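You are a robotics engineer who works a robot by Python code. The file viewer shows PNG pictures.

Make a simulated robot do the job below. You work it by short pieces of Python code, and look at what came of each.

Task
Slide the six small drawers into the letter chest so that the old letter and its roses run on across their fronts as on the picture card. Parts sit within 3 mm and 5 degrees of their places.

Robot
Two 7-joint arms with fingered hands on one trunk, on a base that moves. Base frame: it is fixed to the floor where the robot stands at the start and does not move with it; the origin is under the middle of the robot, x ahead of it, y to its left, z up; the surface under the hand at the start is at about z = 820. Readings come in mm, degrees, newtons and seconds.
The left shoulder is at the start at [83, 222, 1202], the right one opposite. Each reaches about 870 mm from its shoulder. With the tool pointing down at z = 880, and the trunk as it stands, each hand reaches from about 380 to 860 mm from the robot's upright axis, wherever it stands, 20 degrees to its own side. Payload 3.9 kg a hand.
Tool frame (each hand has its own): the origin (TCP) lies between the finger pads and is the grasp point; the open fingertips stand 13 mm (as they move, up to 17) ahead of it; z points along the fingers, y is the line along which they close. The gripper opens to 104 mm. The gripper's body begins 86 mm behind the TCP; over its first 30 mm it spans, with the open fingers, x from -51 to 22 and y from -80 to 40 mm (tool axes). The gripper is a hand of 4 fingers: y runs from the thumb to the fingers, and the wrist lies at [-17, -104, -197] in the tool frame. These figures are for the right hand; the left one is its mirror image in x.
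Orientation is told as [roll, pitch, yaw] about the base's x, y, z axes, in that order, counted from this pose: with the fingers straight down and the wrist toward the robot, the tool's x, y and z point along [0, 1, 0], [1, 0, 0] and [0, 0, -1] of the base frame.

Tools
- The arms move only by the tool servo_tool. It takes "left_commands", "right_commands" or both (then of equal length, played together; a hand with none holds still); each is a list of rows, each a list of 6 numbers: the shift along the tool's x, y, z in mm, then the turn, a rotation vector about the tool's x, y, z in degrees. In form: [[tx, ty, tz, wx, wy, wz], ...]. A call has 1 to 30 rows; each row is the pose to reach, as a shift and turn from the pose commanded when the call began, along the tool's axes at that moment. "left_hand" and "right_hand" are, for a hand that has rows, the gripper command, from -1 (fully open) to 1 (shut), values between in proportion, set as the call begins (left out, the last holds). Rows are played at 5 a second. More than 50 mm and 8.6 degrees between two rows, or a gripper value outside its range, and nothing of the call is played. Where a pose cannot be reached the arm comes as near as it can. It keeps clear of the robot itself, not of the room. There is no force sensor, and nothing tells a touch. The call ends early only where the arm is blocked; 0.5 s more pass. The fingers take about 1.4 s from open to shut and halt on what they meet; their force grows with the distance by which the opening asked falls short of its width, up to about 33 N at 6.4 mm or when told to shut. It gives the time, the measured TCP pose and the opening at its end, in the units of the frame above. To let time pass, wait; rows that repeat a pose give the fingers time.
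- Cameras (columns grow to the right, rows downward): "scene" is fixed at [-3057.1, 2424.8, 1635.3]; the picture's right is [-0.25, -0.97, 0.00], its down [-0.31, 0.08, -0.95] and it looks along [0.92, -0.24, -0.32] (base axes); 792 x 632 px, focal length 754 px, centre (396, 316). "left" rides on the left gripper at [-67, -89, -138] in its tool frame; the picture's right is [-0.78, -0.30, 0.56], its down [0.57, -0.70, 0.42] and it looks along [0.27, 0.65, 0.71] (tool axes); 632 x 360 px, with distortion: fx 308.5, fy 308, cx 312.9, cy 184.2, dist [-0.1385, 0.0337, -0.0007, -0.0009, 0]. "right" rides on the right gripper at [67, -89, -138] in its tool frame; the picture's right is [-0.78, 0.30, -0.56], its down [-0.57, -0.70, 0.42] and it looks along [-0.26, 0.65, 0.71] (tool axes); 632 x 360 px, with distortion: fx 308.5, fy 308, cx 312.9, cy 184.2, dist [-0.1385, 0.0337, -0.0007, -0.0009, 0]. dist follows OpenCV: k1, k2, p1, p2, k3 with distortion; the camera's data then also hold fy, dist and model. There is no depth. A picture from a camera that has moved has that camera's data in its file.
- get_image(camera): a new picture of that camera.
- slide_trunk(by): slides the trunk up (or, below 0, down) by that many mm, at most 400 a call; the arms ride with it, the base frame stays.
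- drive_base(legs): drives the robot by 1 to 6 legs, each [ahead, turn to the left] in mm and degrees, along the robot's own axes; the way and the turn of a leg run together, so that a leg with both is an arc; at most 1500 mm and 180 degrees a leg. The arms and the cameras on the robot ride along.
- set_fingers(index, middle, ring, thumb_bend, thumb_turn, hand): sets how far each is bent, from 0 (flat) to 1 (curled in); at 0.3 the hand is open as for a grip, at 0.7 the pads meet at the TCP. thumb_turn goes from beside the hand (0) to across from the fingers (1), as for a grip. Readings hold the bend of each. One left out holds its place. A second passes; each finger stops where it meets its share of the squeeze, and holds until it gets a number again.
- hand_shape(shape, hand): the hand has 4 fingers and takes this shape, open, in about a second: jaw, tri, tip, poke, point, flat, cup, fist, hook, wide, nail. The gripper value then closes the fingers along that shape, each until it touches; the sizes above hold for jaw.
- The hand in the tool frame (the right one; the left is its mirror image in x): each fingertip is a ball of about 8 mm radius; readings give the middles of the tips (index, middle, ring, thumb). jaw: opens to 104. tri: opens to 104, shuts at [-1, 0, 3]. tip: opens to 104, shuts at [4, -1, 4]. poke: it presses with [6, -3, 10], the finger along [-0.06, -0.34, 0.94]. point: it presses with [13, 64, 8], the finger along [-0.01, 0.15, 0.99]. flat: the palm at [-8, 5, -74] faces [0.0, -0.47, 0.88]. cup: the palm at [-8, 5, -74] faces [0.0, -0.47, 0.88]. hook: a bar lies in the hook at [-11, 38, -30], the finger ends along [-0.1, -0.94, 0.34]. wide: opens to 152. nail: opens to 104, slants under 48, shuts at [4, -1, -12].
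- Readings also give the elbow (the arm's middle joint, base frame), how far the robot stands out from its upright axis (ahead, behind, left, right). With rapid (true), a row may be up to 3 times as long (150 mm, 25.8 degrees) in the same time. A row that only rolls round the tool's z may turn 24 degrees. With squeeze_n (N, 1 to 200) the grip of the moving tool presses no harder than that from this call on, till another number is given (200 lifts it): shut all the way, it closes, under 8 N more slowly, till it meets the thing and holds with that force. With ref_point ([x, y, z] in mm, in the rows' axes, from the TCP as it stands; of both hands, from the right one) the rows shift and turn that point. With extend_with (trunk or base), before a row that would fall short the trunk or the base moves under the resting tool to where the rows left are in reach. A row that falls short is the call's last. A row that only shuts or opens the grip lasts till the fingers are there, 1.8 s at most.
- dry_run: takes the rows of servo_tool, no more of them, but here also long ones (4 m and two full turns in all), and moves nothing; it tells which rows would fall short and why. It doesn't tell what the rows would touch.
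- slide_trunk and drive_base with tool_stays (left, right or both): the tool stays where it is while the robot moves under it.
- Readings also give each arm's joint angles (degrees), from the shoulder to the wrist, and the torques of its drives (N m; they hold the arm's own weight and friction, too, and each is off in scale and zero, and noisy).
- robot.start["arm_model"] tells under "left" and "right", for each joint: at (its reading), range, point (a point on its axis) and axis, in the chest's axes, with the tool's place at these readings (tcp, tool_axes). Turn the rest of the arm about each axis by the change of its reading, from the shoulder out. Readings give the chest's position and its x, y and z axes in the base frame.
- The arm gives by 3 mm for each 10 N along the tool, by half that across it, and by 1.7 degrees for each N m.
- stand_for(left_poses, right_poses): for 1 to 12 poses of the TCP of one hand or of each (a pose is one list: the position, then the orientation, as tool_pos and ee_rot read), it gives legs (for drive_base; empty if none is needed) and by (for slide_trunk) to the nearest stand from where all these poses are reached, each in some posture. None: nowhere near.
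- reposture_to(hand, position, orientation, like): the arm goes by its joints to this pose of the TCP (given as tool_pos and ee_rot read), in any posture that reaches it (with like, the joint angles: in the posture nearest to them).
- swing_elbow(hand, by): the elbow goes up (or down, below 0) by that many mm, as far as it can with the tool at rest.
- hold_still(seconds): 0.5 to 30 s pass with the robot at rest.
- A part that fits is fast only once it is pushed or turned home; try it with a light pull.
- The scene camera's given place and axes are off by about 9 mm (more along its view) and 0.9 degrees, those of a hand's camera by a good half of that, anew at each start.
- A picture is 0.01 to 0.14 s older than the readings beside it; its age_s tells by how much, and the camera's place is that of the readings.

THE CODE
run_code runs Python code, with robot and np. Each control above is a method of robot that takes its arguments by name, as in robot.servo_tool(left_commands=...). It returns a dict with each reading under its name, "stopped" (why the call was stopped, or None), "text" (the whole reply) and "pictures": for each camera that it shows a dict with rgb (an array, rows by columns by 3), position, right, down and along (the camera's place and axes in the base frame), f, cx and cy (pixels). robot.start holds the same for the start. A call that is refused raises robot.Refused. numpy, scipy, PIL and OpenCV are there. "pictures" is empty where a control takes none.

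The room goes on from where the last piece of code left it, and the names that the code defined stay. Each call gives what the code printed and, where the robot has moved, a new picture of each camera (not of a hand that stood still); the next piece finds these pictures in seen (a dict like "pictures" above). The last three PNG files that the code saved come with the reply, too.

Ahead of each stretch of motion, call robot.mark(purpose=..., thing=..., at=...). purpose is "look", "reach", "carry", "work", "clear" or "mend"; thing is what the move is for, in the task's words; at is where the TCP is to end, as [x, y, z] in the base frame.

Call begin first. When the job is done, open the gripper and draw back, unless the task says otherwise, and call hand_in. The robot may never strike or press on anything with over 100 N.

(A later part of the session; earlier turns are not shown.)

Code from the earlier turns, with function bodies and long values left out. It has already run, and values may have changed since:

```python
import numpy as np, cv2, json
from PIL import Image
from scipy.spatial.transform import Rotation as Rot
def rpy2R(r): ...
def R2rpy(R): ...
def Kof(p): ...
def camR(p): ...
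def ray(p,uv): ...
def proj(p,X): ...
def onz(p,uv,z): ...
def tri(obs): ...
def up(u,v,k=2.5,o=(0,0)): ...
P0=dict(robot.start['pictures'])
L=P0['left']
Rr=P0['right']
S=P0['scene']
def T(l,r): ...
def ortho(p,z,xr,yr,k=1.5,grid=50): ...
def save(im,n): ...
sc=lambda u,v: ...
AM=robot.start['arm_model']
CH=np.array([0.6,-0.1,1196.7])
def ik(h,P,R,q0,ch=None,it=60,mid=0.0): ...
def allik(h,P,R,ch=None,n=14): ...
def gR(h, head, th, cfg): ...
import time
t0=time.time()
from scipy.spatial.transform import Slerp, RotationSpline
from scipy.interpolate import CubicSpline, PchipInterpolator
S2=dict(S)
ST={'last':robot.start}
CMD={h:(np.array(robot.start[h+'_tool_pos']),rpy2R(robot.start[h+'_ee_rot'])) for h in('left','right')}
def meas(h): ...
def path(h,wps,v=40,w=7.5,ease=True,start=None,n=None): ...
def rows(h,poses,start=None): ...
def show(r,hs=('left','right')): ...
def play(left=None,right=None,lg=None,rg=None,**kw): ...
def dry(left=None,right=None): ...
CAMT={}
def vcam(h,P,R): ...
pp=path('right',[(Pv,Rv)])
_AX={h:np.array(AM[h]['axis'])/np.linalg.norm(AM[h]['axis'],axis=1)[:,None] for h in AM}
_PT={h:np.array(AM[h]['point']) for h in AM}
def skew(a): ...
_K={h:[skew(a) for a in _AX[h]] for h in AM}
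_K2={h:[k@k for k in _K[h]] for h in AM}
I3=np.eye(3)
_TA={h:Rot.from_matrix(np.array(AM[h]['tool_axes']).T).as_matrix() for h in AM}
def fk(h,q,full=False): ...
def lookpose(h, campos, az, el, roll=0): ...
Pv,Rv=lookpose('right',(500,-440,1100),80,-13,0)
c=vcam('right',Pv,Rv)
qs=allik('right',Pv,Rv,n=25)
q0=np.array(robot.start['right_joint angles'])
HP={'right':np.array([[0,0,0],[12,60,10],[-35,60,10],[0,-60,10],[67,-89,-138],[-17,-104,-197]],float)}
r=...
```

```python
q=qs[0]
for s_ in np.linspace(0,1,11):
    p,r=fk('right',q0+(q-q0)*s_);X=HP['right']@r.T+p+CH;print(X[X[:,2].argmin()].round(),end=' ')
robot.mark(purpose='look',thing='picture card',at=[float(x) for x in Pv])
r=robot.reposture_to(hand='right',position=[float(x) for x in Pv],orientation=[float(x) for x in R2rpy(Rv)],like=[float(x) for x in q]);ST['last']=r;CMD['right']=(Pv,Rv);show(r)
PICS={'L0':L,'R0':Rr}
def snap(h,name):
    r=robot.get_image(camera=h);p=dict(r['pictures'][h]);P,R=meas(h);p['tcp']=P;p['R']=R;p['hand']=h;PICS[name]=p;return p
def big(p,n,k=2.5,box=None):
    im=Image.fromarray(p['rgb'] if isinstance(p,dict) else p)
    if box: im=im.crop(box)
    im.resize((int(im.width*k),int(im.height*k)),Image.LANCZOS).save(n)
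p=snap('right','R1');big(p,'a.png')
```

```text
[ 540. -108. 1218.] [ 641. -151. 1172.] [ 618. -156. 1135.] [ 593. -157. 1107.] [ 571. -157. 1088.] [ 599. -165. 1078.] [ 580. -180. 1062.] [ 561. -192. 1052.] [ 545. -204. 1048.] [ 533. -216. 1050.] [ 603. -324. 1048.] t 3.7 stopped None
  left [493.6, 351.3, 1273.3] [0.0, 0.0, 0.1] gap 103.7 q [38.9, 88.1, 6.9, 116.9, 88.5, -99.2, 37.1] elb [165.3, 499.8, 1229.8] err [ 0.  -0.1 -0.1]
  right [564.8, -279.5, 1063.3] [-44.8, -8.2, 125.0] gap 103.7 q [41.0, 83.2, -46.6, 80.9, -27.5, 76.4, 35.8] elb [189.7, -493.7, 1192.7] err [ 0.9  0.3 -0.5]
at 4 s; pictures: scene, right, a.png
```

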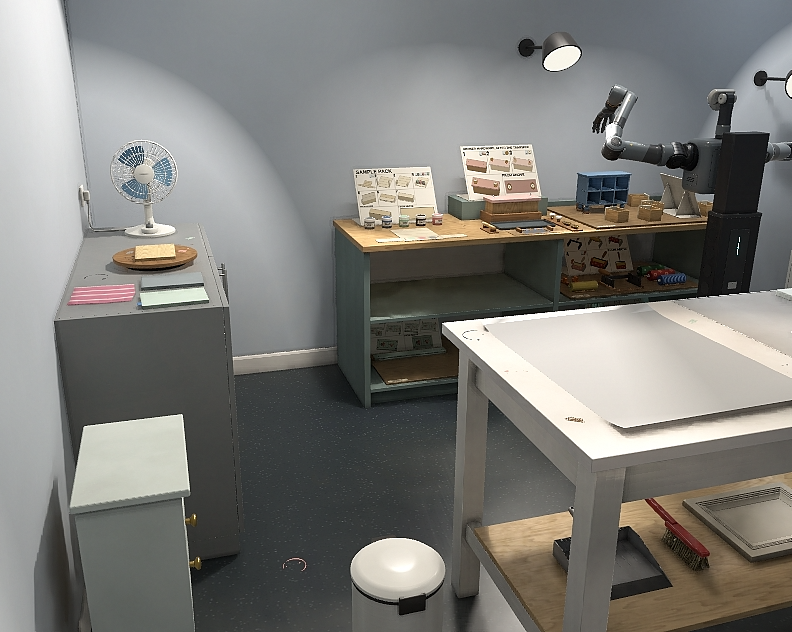

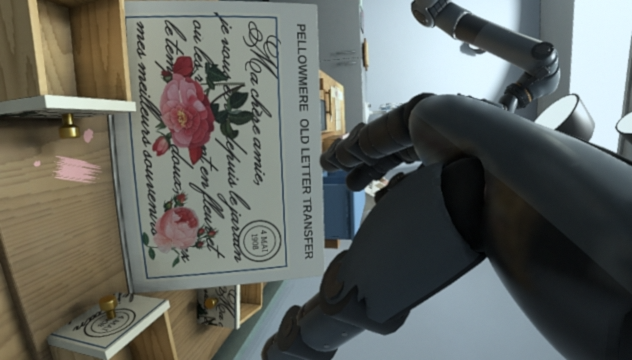

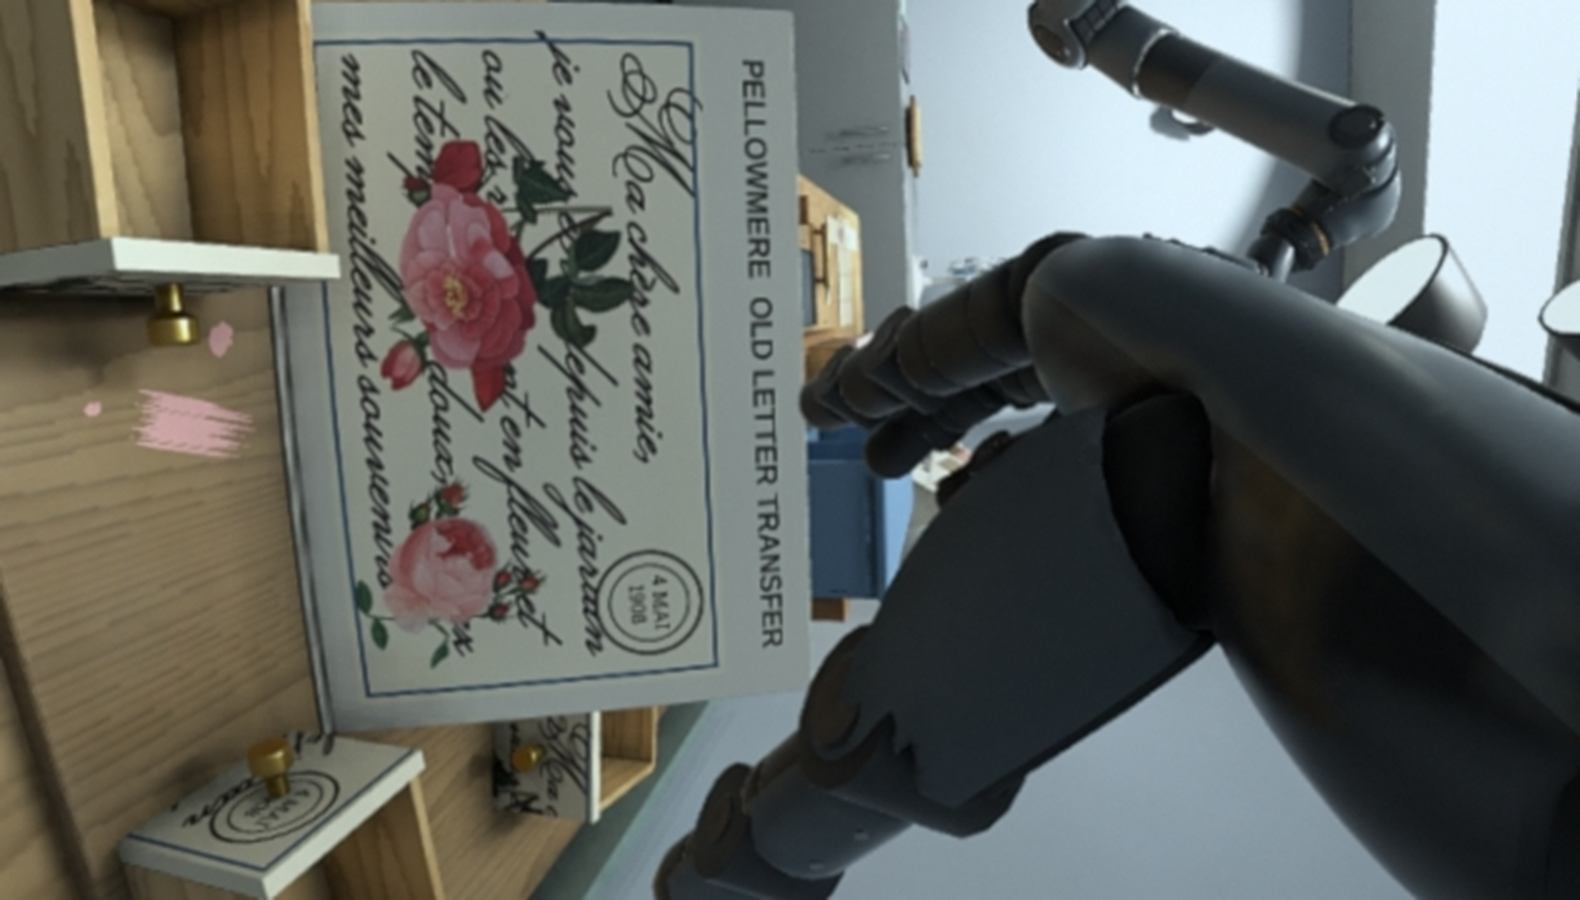

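```python
R1=PICS['R1']
def planeview(p,O,ex,ey,w,h,k=4):
    # O: centre, ex: picture right, ey: picture down
    xs=(np.arange(int(w*k))+.5)/k-w/2;ys=(np.arange(int(h*k))+.5)/k-h/2
    X,Y=np.meshgrid(xs,ys);P=np.array(O)+X.reshape(-1,1)*ex+Y.reshape(-1,1)*ey
    uv=proj(p,P).astype(np.float32)
    c=(P-p['position'])@camR(p);uv[np.hypot(c[:,0],c[:,1])>1.8*c[:,2]]=-100
    return cv2.remap(p['rgb'],uv[:,0].reshape(X.shape),uv[:,1].reshape(X.shape),cv2.INTER_CUBIC)
print('card top far',tri([(Rr,up(611,614)),(R1,up(809,688))]))
print('card bottom far',tri([(Rr,up(611,770)),(R1,up(335,730))]))
print('E front top left',tri([(Rr,up(664,777)),(R1,up(424,767))]))
print('E front bot left',tri([(Rr,up(630,787)),(R1,up(330,735))]))
print('A front top far',tri([(Rr,up(584,534)),(R1,up(598,821)),(L,up(1425,114))]))
Ctf=tri([(Rr,up(611,614)),(R1,up(809,688))])[0];Cbf=tri([(Rr,up(611,770)),(R1,up(335,730))])[0]
Ctn=onz(R1,up(793,12),Ctf[2]);print('card top near',Ctn)
ex=(Ctf-Ctn)/np.linalg.norm(Ctf-Ctn);ey=Cbf-Ctf;ey-=ex*(ey@ex);ey/=np.linalg.norm(ey)
im=planeview(R1,(Ctn+Cbf)/2,ex,ey,300,230,4);save(np.clip(im*1.5,0,255).astype(np.uint8),'a.png')
save(ortho(R1,893,(330,850),(-380,50),2),'b.png')
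```

```text
card top far (array([ 668.8, -113.3, 1033. ]), [1.1, 1.1])
card bottom far (array([ 660.3, -205.6,  844.6]), [0.0, 0.0])
E front top left (array([ 657.7, -221.5,  903.2]), [1.3, 2.0])
E front bot left (array([ 653.5, -219.2,  856.1]), [0.2, 0.3])
A front top far (array([769.4, -97.2, 903.4]), [2.0, 1.2, 2.1])
card top near [ 363.3  -97.9 1033. ]
at 4 s; pictures: a.png, b.png
```

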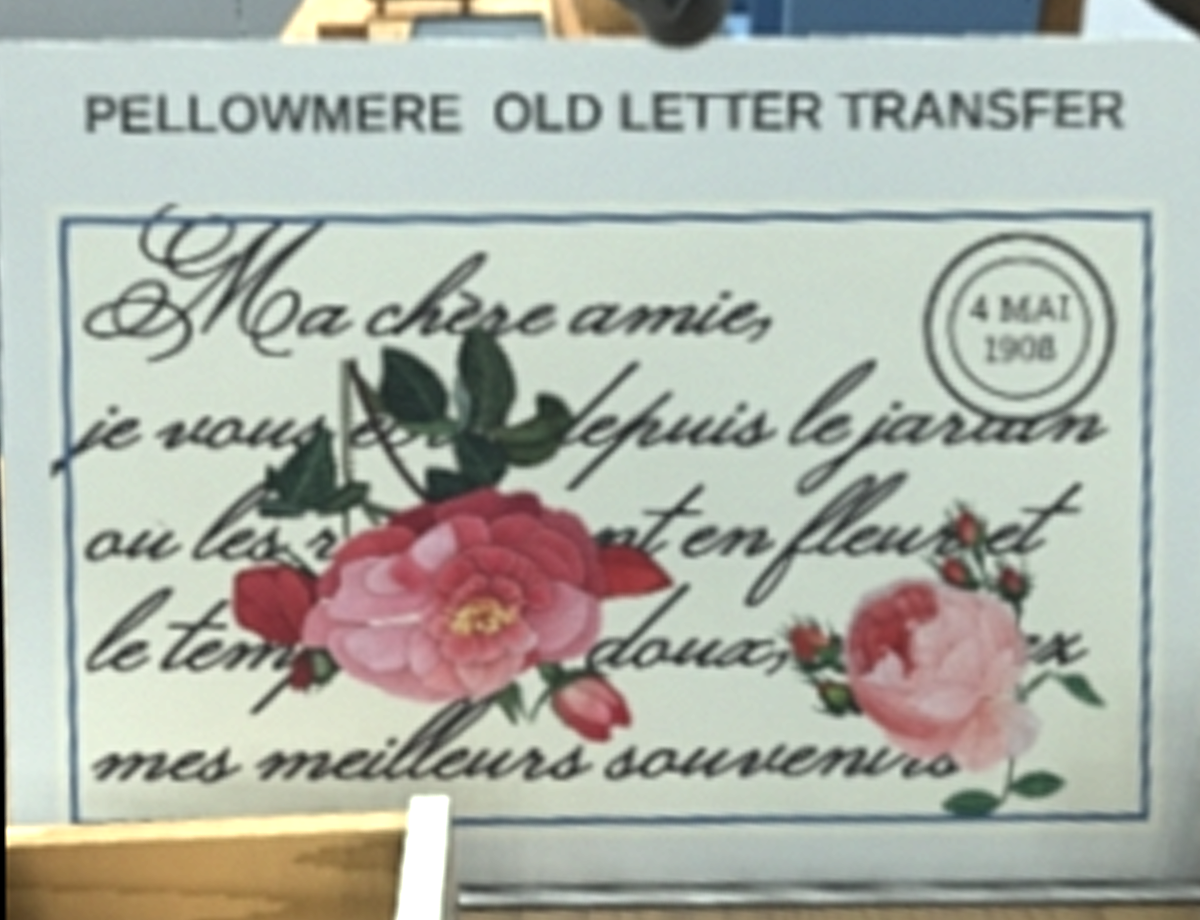

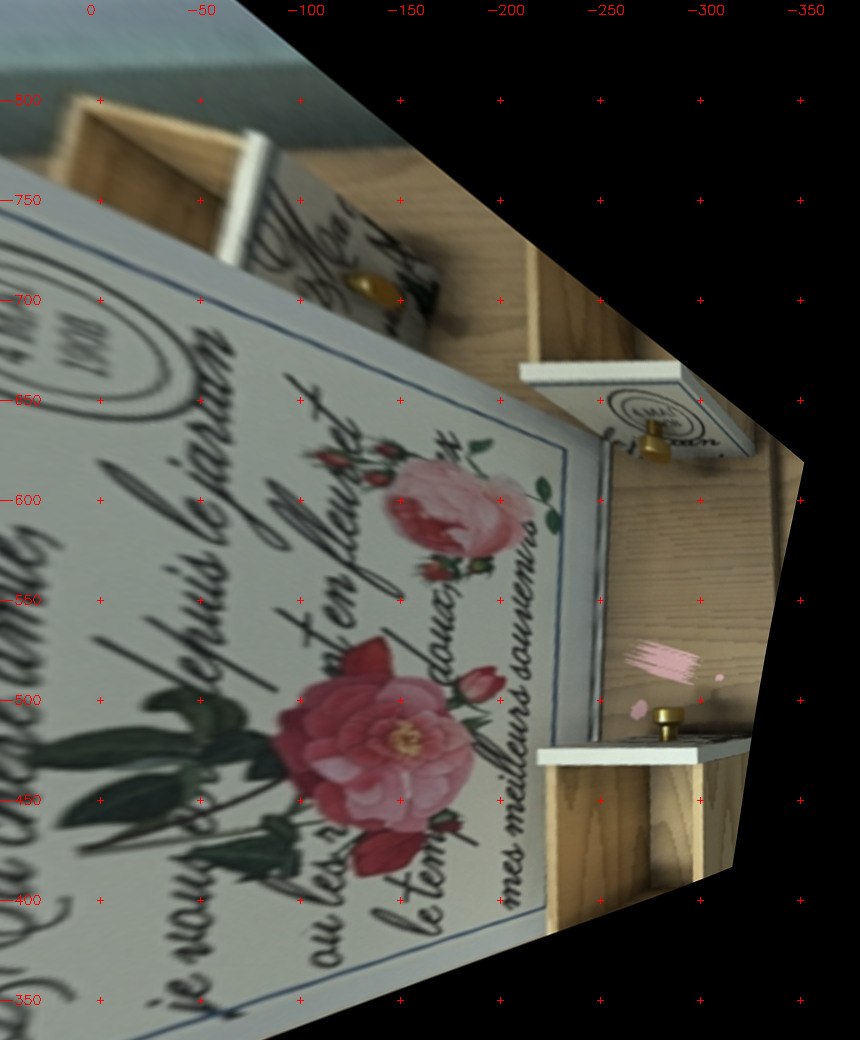

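```python
def rv(R):
    c=np.clip((np.trace(R)-1)/2,-1,1);a=np.arccos(c);v=np.array([R[2,1]-R[1,2],R[0,2]-R[2,0],R[1,0]-R[0,1]])
    if a>3.0: return Rot.from_matrix(R).as_rotvec()
    return v*(0.5 if a<1e-6 else a/(2*np.sin(a)))
RG=np.array(AM['left']['range']);QM=RG.mean(1);QH=(RG[:,1]-RG[:,0])/2
def ik(h,P,R,q0,ch=None,it=60,mid=0.0):
    ch=CH if ch is None else ch
    q=np.array(q0,float);Pt=np.array(P)-ch
    for k in range(it):
        p,r,pts,ax=fk(h,q,True)
        e=np.concatenate([(Pt-p)/200,rv(R@r.T)]);d=p-pts
        J=np.vstack([(ax[:,1]*d[:,2]-ax[:,2]*d[:,1])/200,(ax[:,2]*d[:,0]-ax[:,0]*d[:,2])/200,(ax[:,0]*d[:,1]-ax[:,1]*d[:,0])/200,ax.T])
        u=(q-QM)/QH
        Ji=J.T@np.linalg.inv(J@J.T+1e-4*np.eye(6))
        g=-mid*u**7*(1 if k<it-6 else 0)
        dq=Ji@e+g-Ji@(J@g)
        n=np.abs(dq).max()
        if n>0.3:dq*=0.3/n
        q=np.clip(q+np.degrees(dq),RG[:,0]+.5,RG[:,1]-.5)
        if n<3e-4:break
    p,r=fk(h,q)
    return q,np.linalg.norm(Pt-p),np.degrees(np.linalg.norm(rv(R@r.T)))
def margin(q): return np.minimum(q-RG[:,0],RG[:,1]-q).min()
def best(h,P,R,seeds,dz=0):
    b=None
    for s_ in seeds:
        q,ep,er=ik(h,P,R,s_,CH+[0,0,dz],it=60,mid=0.6)
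        if ep<2 and er<1 and (b is None or margin(q)>margin(b)): b=q
    return b
t0=time.time()
seedsI=[[21,31,-36,110,-10,-100,135],[70,55,-80,104,40,-90,160]]
for th in (10,20,30):
  for dz in (-100,0,100,200):
    o=[]
    for P in [(570,166,925),(570,334,925),(570,250,1003),(630,334,1003)]:
        q=best('left',P,gR('left',2,th,'index'),seedsI,dz);o.append('-' if q is None else str(q.astype(int)))
    print('Lindex slot',th,dz,*o)
seedsR=[[87,63,-112,88,95,-100,126],[50,30,-60,80,30,-100,120]]
for th in (15,30,40):
  for dz in (0,100,200):
    o=[]
    for P,hd in [((420,312,875),190),((410,122,875),184),((545,15,875),184)]:
        q=best('left',P,gR('left',hd,th,'ring'),seedsR,dz);o.append('-' if q is None else str(q.astype(int)))
    print('Lring pick',th,dz,*o)
print(time.time()-t0)
```

```text
Lindex slot 10 -100 [ 117   49 -115  109   95  -90  167] [  95   78 -100  116   72  -96  151] [ 121   66 -113  113   92  -97  155] [ 109   69 -106   99   81  -96  140]
Lindex slot 10 0 [  28  -17   -6   84  -53 -112   96] [ 67  72 -82 112  57 -98 153] [ 100   65 -104  115   79  -96  162] [ 90  68 -97 100  70 -94 146]
Lindex slot 10 100 [  21  -11  -13   77  -43 -105  108] [ 18  -3   2  85 -41 -95  91] [  70   59  -85  109   59 -102  162] [ 65  61 -79  95  53 -95 146]
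Lindex slot 10 200 [ 21  -6 -20  64 -34 -96 122] [ 15   2  -5  72 -33 -86 106] [ 18  -6  -7  81 -42 -98 102] [ 28   1   2  67 -36 -90  99]
Lindex slot 20 -100 [  33  -20   -6   94  -59 -114   90] [ 76  82 -82 123  58 -99 157] [ 114   72 -106  121   80  -98  164] [100  75 -97 108  70 -95 149]
Lindex slot 20 0 [  21  -14  -14   91  -51 -108  103] [ 19  -6   3 100 -45 -98  86] [  29  -14    0  100  -56 -108   84] [ 72  71 -78 107  54 -98 151]
Lindex slot 20 100 [  15   -8  -19   83  -44 -100  116] [ 11   3  -6  92 -35 -91 103] [  17   -9   -7   96  -47 -101   97] [ 27  -2   5  84 -41 -93  93]
Lindex slot 20 200 [ 14  -5 -23  69 -39 -89 129] [  8   4  -9  78 -34 -79 114] [ 11  -3 -13  87 -41 -92 111] [ 21   9  -9  76 -27 -87 111]
Lindex slot 30 -100 [  26  -16  -14  100  -57 -110   98] [  25   -7    5  109  -48 -100   82] [  38  -16    2  106  -60 -109   79] [ 80  78 -77 114  55 -99 154]
Lindex slot 30 0 [  15  -10  -20   97  -51 -102  111] [ 11   0  -2 106 -40 -92  97] [  21  -10   -7  106  -52 -103   93] [ 31  -4   7  95 -44 -95  89]
Lindex slot 30 100 [  9  -6 -24  87 -47 -93 124] [  4   3  -7  96 -38 -82 110] [ 10  -5 -13 101 -46 -95 106] [ 20   3  -2  91 -36 -89 104]
Lindex slot 30 200 [  9  -4 -25  72 -46 -82 137] [  3   3  -8  80 -41 -69 122] [  5  -1 -16  91 -44 -85 120] [ 15   4  -6  80 -36 -77 115]
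Lring pick 15 0 [  86   72 -109  122   86  -96  160] [ 121   24 -130  112  126  -69  164] [ 100    7 -114   61  117  -96  151]
Lring pick 15 100 [ 62  64 -96 111  72 -96 160] - [  81   -1 -107   43   99  -98  148]
Lring pick 15 200 [ 37  51 -77  93  52 -99 152] [  48   27  -87   87   60 -105  166] -
Lring pick 30 0 [  93   63 -116  109  102  -96  146] [ 107   30 -120  101  125  -88  154] -
Lring pick 30 100 [  76   56 -110   98   92  -93  146] [  90   24 -118   91  113  -86  156] -
Lring pick 30 200 [  59   45 -103   80   82  -91  143] [  70   18 -112   73   97  -90  153] -
Lring pick 40 0 [  93   57 -119  100  110  -99  136] [ 102   28 -117   92  128  -96  145] -
Lring pick 40 100 [  77   49 -114   88  102  -96  135] [  86   22 -116   80  118  -94  145] -
Lring pick 40 200 [  62   37 -108   67   93  -93  130] [  68   12 -112   58  104  -96  139] -
2.396888017654419
at 4 s; pictures: none, as the robot has not moved
```

```python
Pp=np.array([405,310,990.]);Rp=gR('left',190,27,'ring');print(R2rpy(Rp))
pp=path('left',[(Pp,Rp)]);print(len(pp))
r=dry(left=pp+path('left',[((420,313,880),Rp)],start=(Pp,Rp)))
c=vcam('left',Pp,Rp);print(c['position'],proj(c,[[451,280,900],[438,355,900],[451,280,835],[438,355,835],[352,262,900],[340,338,900]]))
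def simq(h,poses,q=None,mid=0.1,ch=None):
    q=np.array(ST['last'][h+'_joint angles']) if q is None else q;out=[]
    ch=np.array(ST['last']['chest position']) if ch is None else ch
    for p,r in poses:
        q,ep,er=ik(h,p,r,q,ch,it=14,mid=mid);out.append((q,ep,er))
    return out
for q,ep,er in simq('left',pp)[::3]: print(q.round(),round(ep,1),round(er,1))
```

```text
[ 27.   0. 100.]
16
every row is in reach
left fingertips at the last pose, as now bent (base frame): [[419.0, 374.0, 872.0], [398.0, 371.0, 882.0], [379.0, 368.0, 896.0], [430.0, 255.0, 880.0]]
[ 541.2  244.3 1084.3] [[488.6 258.2]
 [424.4 171.9]
 [531.9 255.1]
 [471.6 182.5]
 [391.3 332.3]
 [355.3 250.6]]
[ 36.  94.   6. 119.  91. -95.  41.] 0.0 0.0
[ 44. 103. -13. 129.  88. -96.  66.] 0.0 0.0
[  60.   97.  -37.  134.   82. -110.   90.] 0.0 0.0
[  83.   92.  -71.  134.   87. -114.  115.] 4.8 1.2
[ 101.   84. -100.  128.   99. -113.  137.] 0.0 0.0
[ 109.   76. -116.  122.  109. -106.  147.] 0.0 0.0
at 4 s; pictures: scene
```

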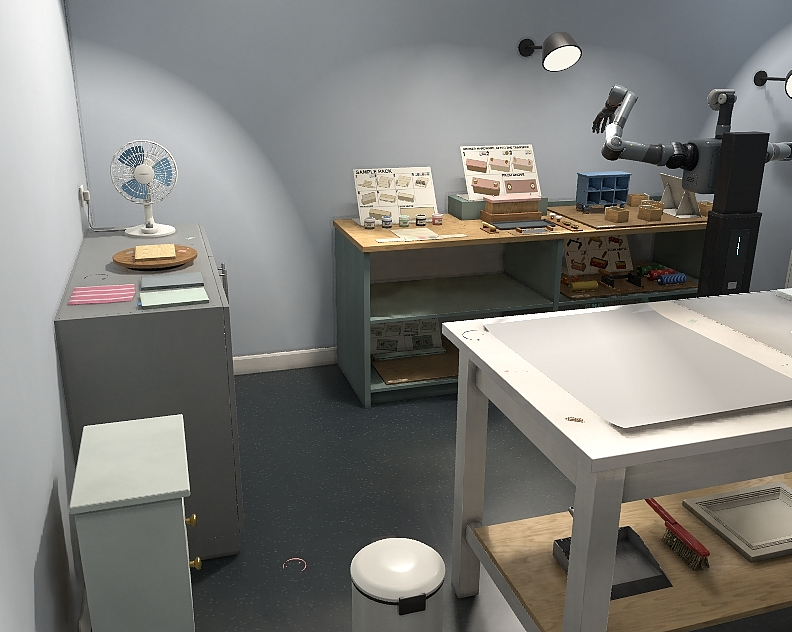

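```python
mid_=(np.array([455,325,1085.]),rpy2R([12,0,45]))
pp=path('left',[mid_,(Pp,Rp)]);print(len(pp))
for q,ep,er in simq('left',pp)[::3]: print(q.round(),round(ep,1),round(er,1))
r=dry(left=pp)
if 'every row' in r['text']:
    robot.mark(purpose='reach',thing='drawer',at=[float(x) for x in Pp])
    play(left=pp)
    p=snap('left','L1');big(p,'a.png');p=snap('right','R1b');big(p,'b.png')
```

```text
16
[ 32.  93.   8. 120.  89. -95.  42.] 0.0 0.0
[ 15. 107.   6. 136.  81. -87.  72.] 0.0 0.0
[-15. 133.  22. 137.  86. -79. 102.] 0.0 0.0
[-38. 141.  39. 130.  95. -89. 121.] 0.0 0.0
[-53. 146.  48. 120. 108. -96. 133.] 1.4 0.5
[ -60.  146.   53.  113.  116. -101.  141.] 6.0 1.8
every row is in reach
left fingertips at the last pose, as now bent (base frame): [[404.0, 371.0, 982.0], [383.0, 368.0, 992.0], [364.0, 365.0, 1006.0], [415.0, 252.0, 990.0]]
t 7.3 stopped None
  left [404.8, 311.4, 989.8] [27.0, 0.0, 100.0] gap 103.6 q [90.3, 79.3, -94.9, 122.6, 104.1, -115.2, 150.0] elb [251.9, 446.3, 1287.5] err [-0.2  1.4 -0.2]
at 7 s; pictures: scene, left, a.png, b.png
```

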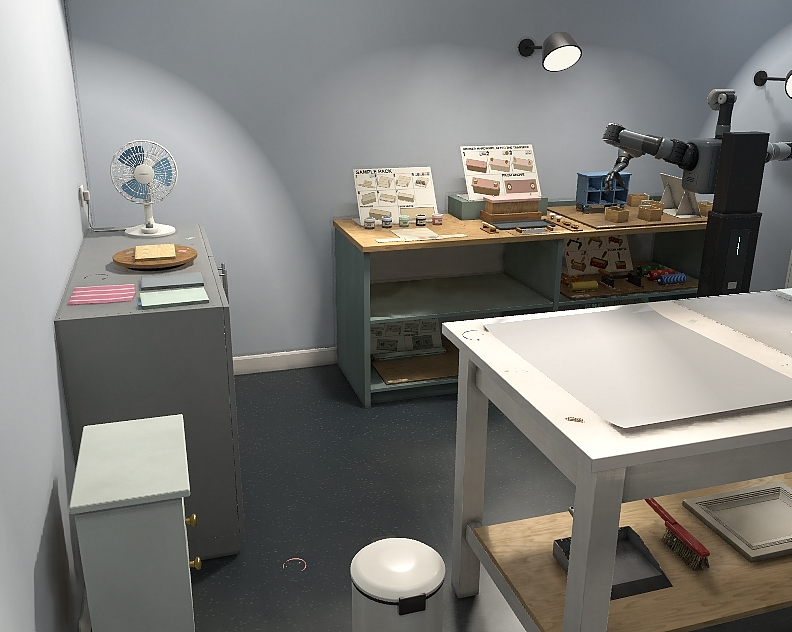

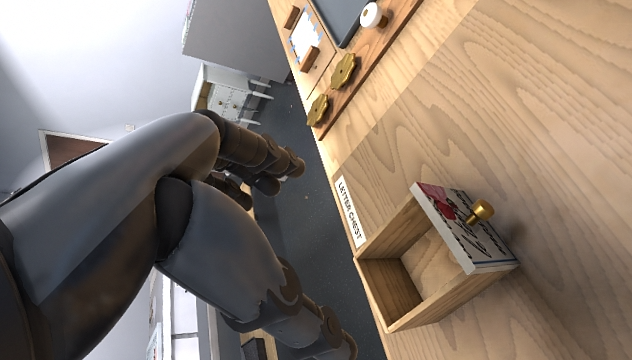

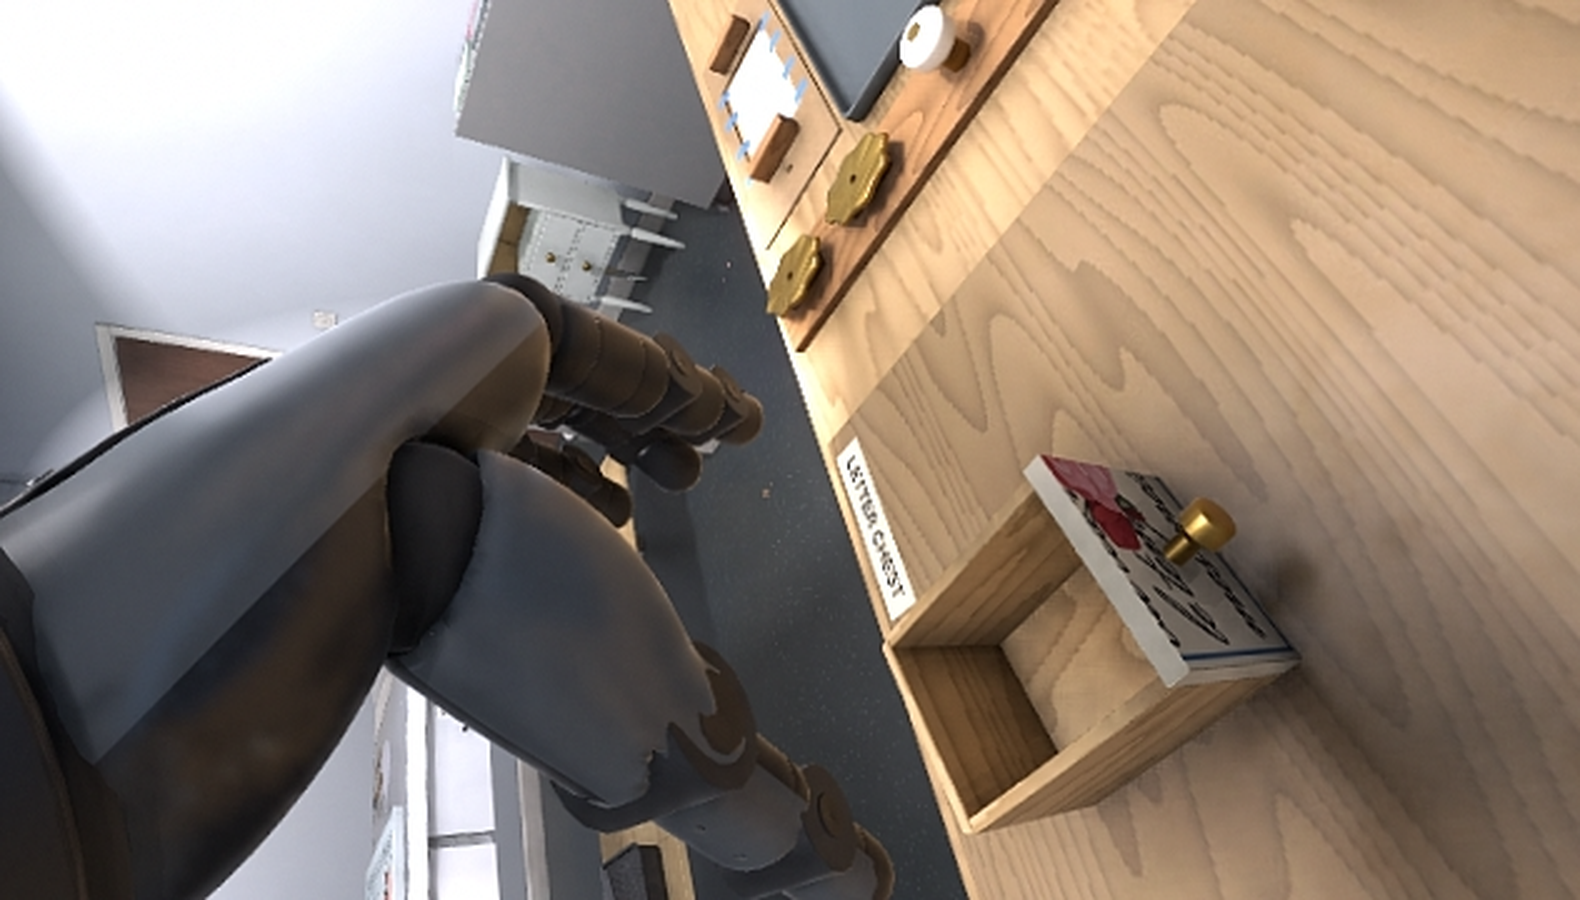

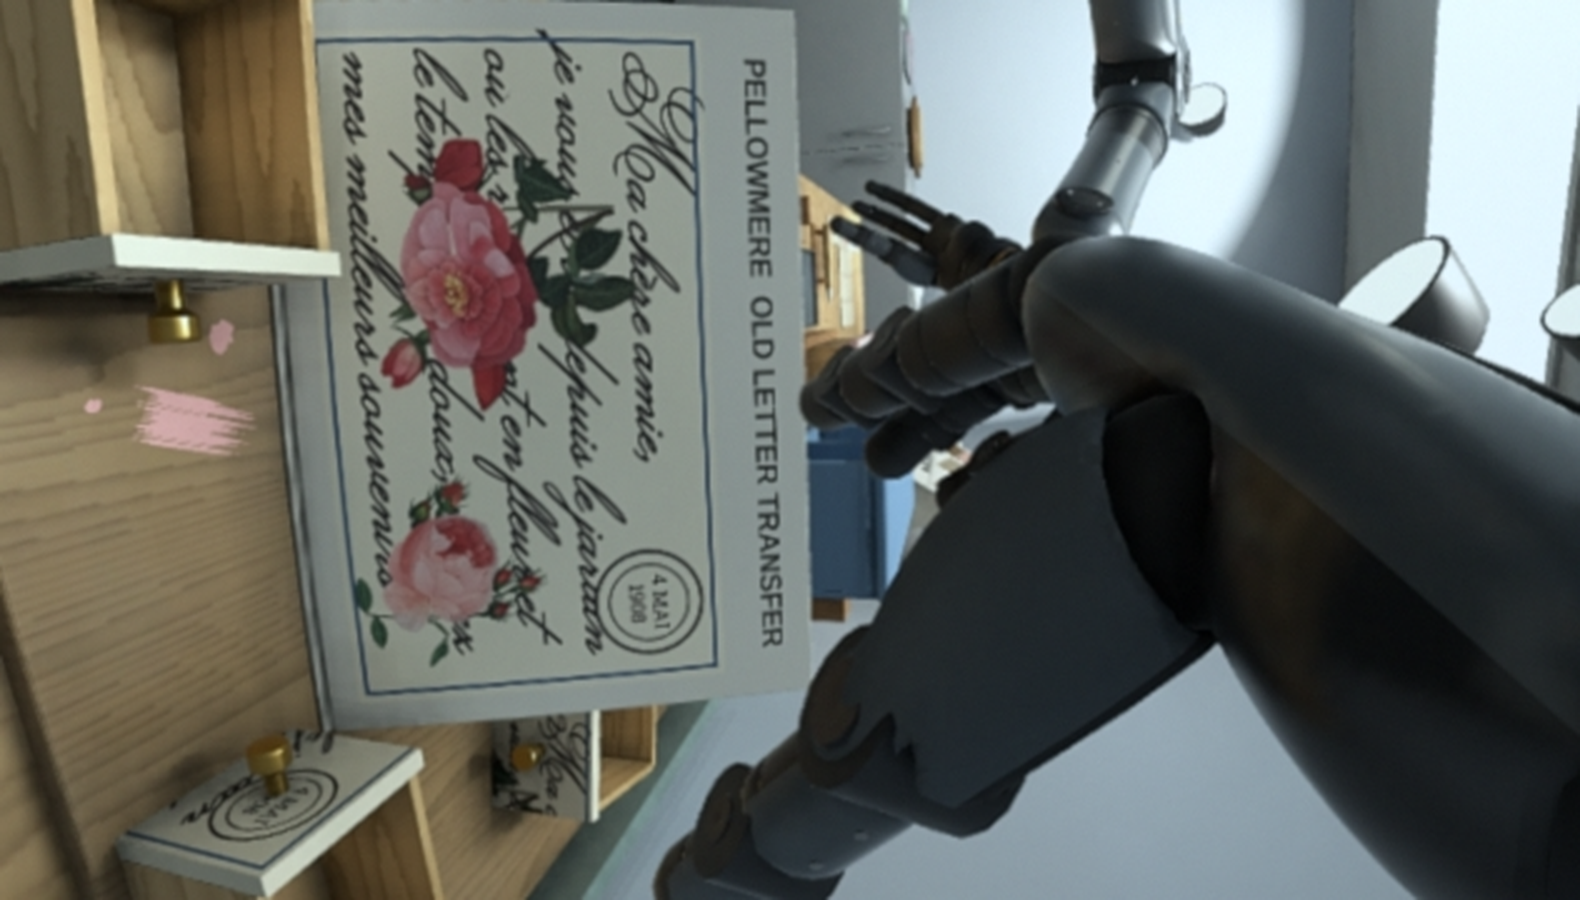

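```python
L1=PICS['L1']
for n,h in(('L0','left'),('R0','right')):
    PICS[n]=dict(PICS[n]);PICS[n]['hand']=h;PICS[n]['tcp']=np.array(robot.start[h+'_tool_pos']);PICS[n]['R']=rpy2R(robot.start[h+'_ee_rot'])
for n,p in PICS.items(): print(n,p['R'].T@(p['position']-p['tcp']),np.degrees(rv(CAMT[p['hand']][1].T@p['R'].T@camR(p))).round(2).tolist())
def crop(p,box,k,n,lines=None,gain=1.0):
    a=np.clip(p['rgb'].astype(float)*gain,0,255).astype(np.uint8)
    im=np.array(Image.fromarray(a).crop(box).resize(((box[2]-box[0])*k,(box[3]-box[1])*k),Image.BICUBIC))
    if lines:
        for pts,col in lines:
            q=(np.array(pts)-box[:2]+.5)*k-.5
            if len(q)==1: cv2.drawMarker(im,tuple(int(round(x)) for x in q[0]),col,cv2.MARKER_CROSS,12)
            else: cv2.polylines(im,[np.round(q*16).astype(np.int32)],False,col,1,cv2.LINE_AA,4)
    if n: save(im,n)
    return im
crop(L1,(340,170,540,340),6,'a.png')
crop(PICS['L0'],(325,10,632,280),4,'b.png')
crop(PICS['R0'],(0,90,330,360),4,'c.png')
```

```text
L0 [ -66.5  -88.3 -139.7] [-0.0, 0.0, -0.0]
R0 [  67.9  -88.1 -136.6] [0.0, 0.0, 0.0]
R1 [  66.8  -88.9 -137.4] [0.07, 0.02, -0.02]
L1 [ -66.9  -89.6 -139.9] [0.02, -0.1, -0.03]
R1b [  66.9  -88.7 -137.4] [-0.01, 0.04, 0.07]
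at 7 s; pictures: a.png, b.png, c.png
```

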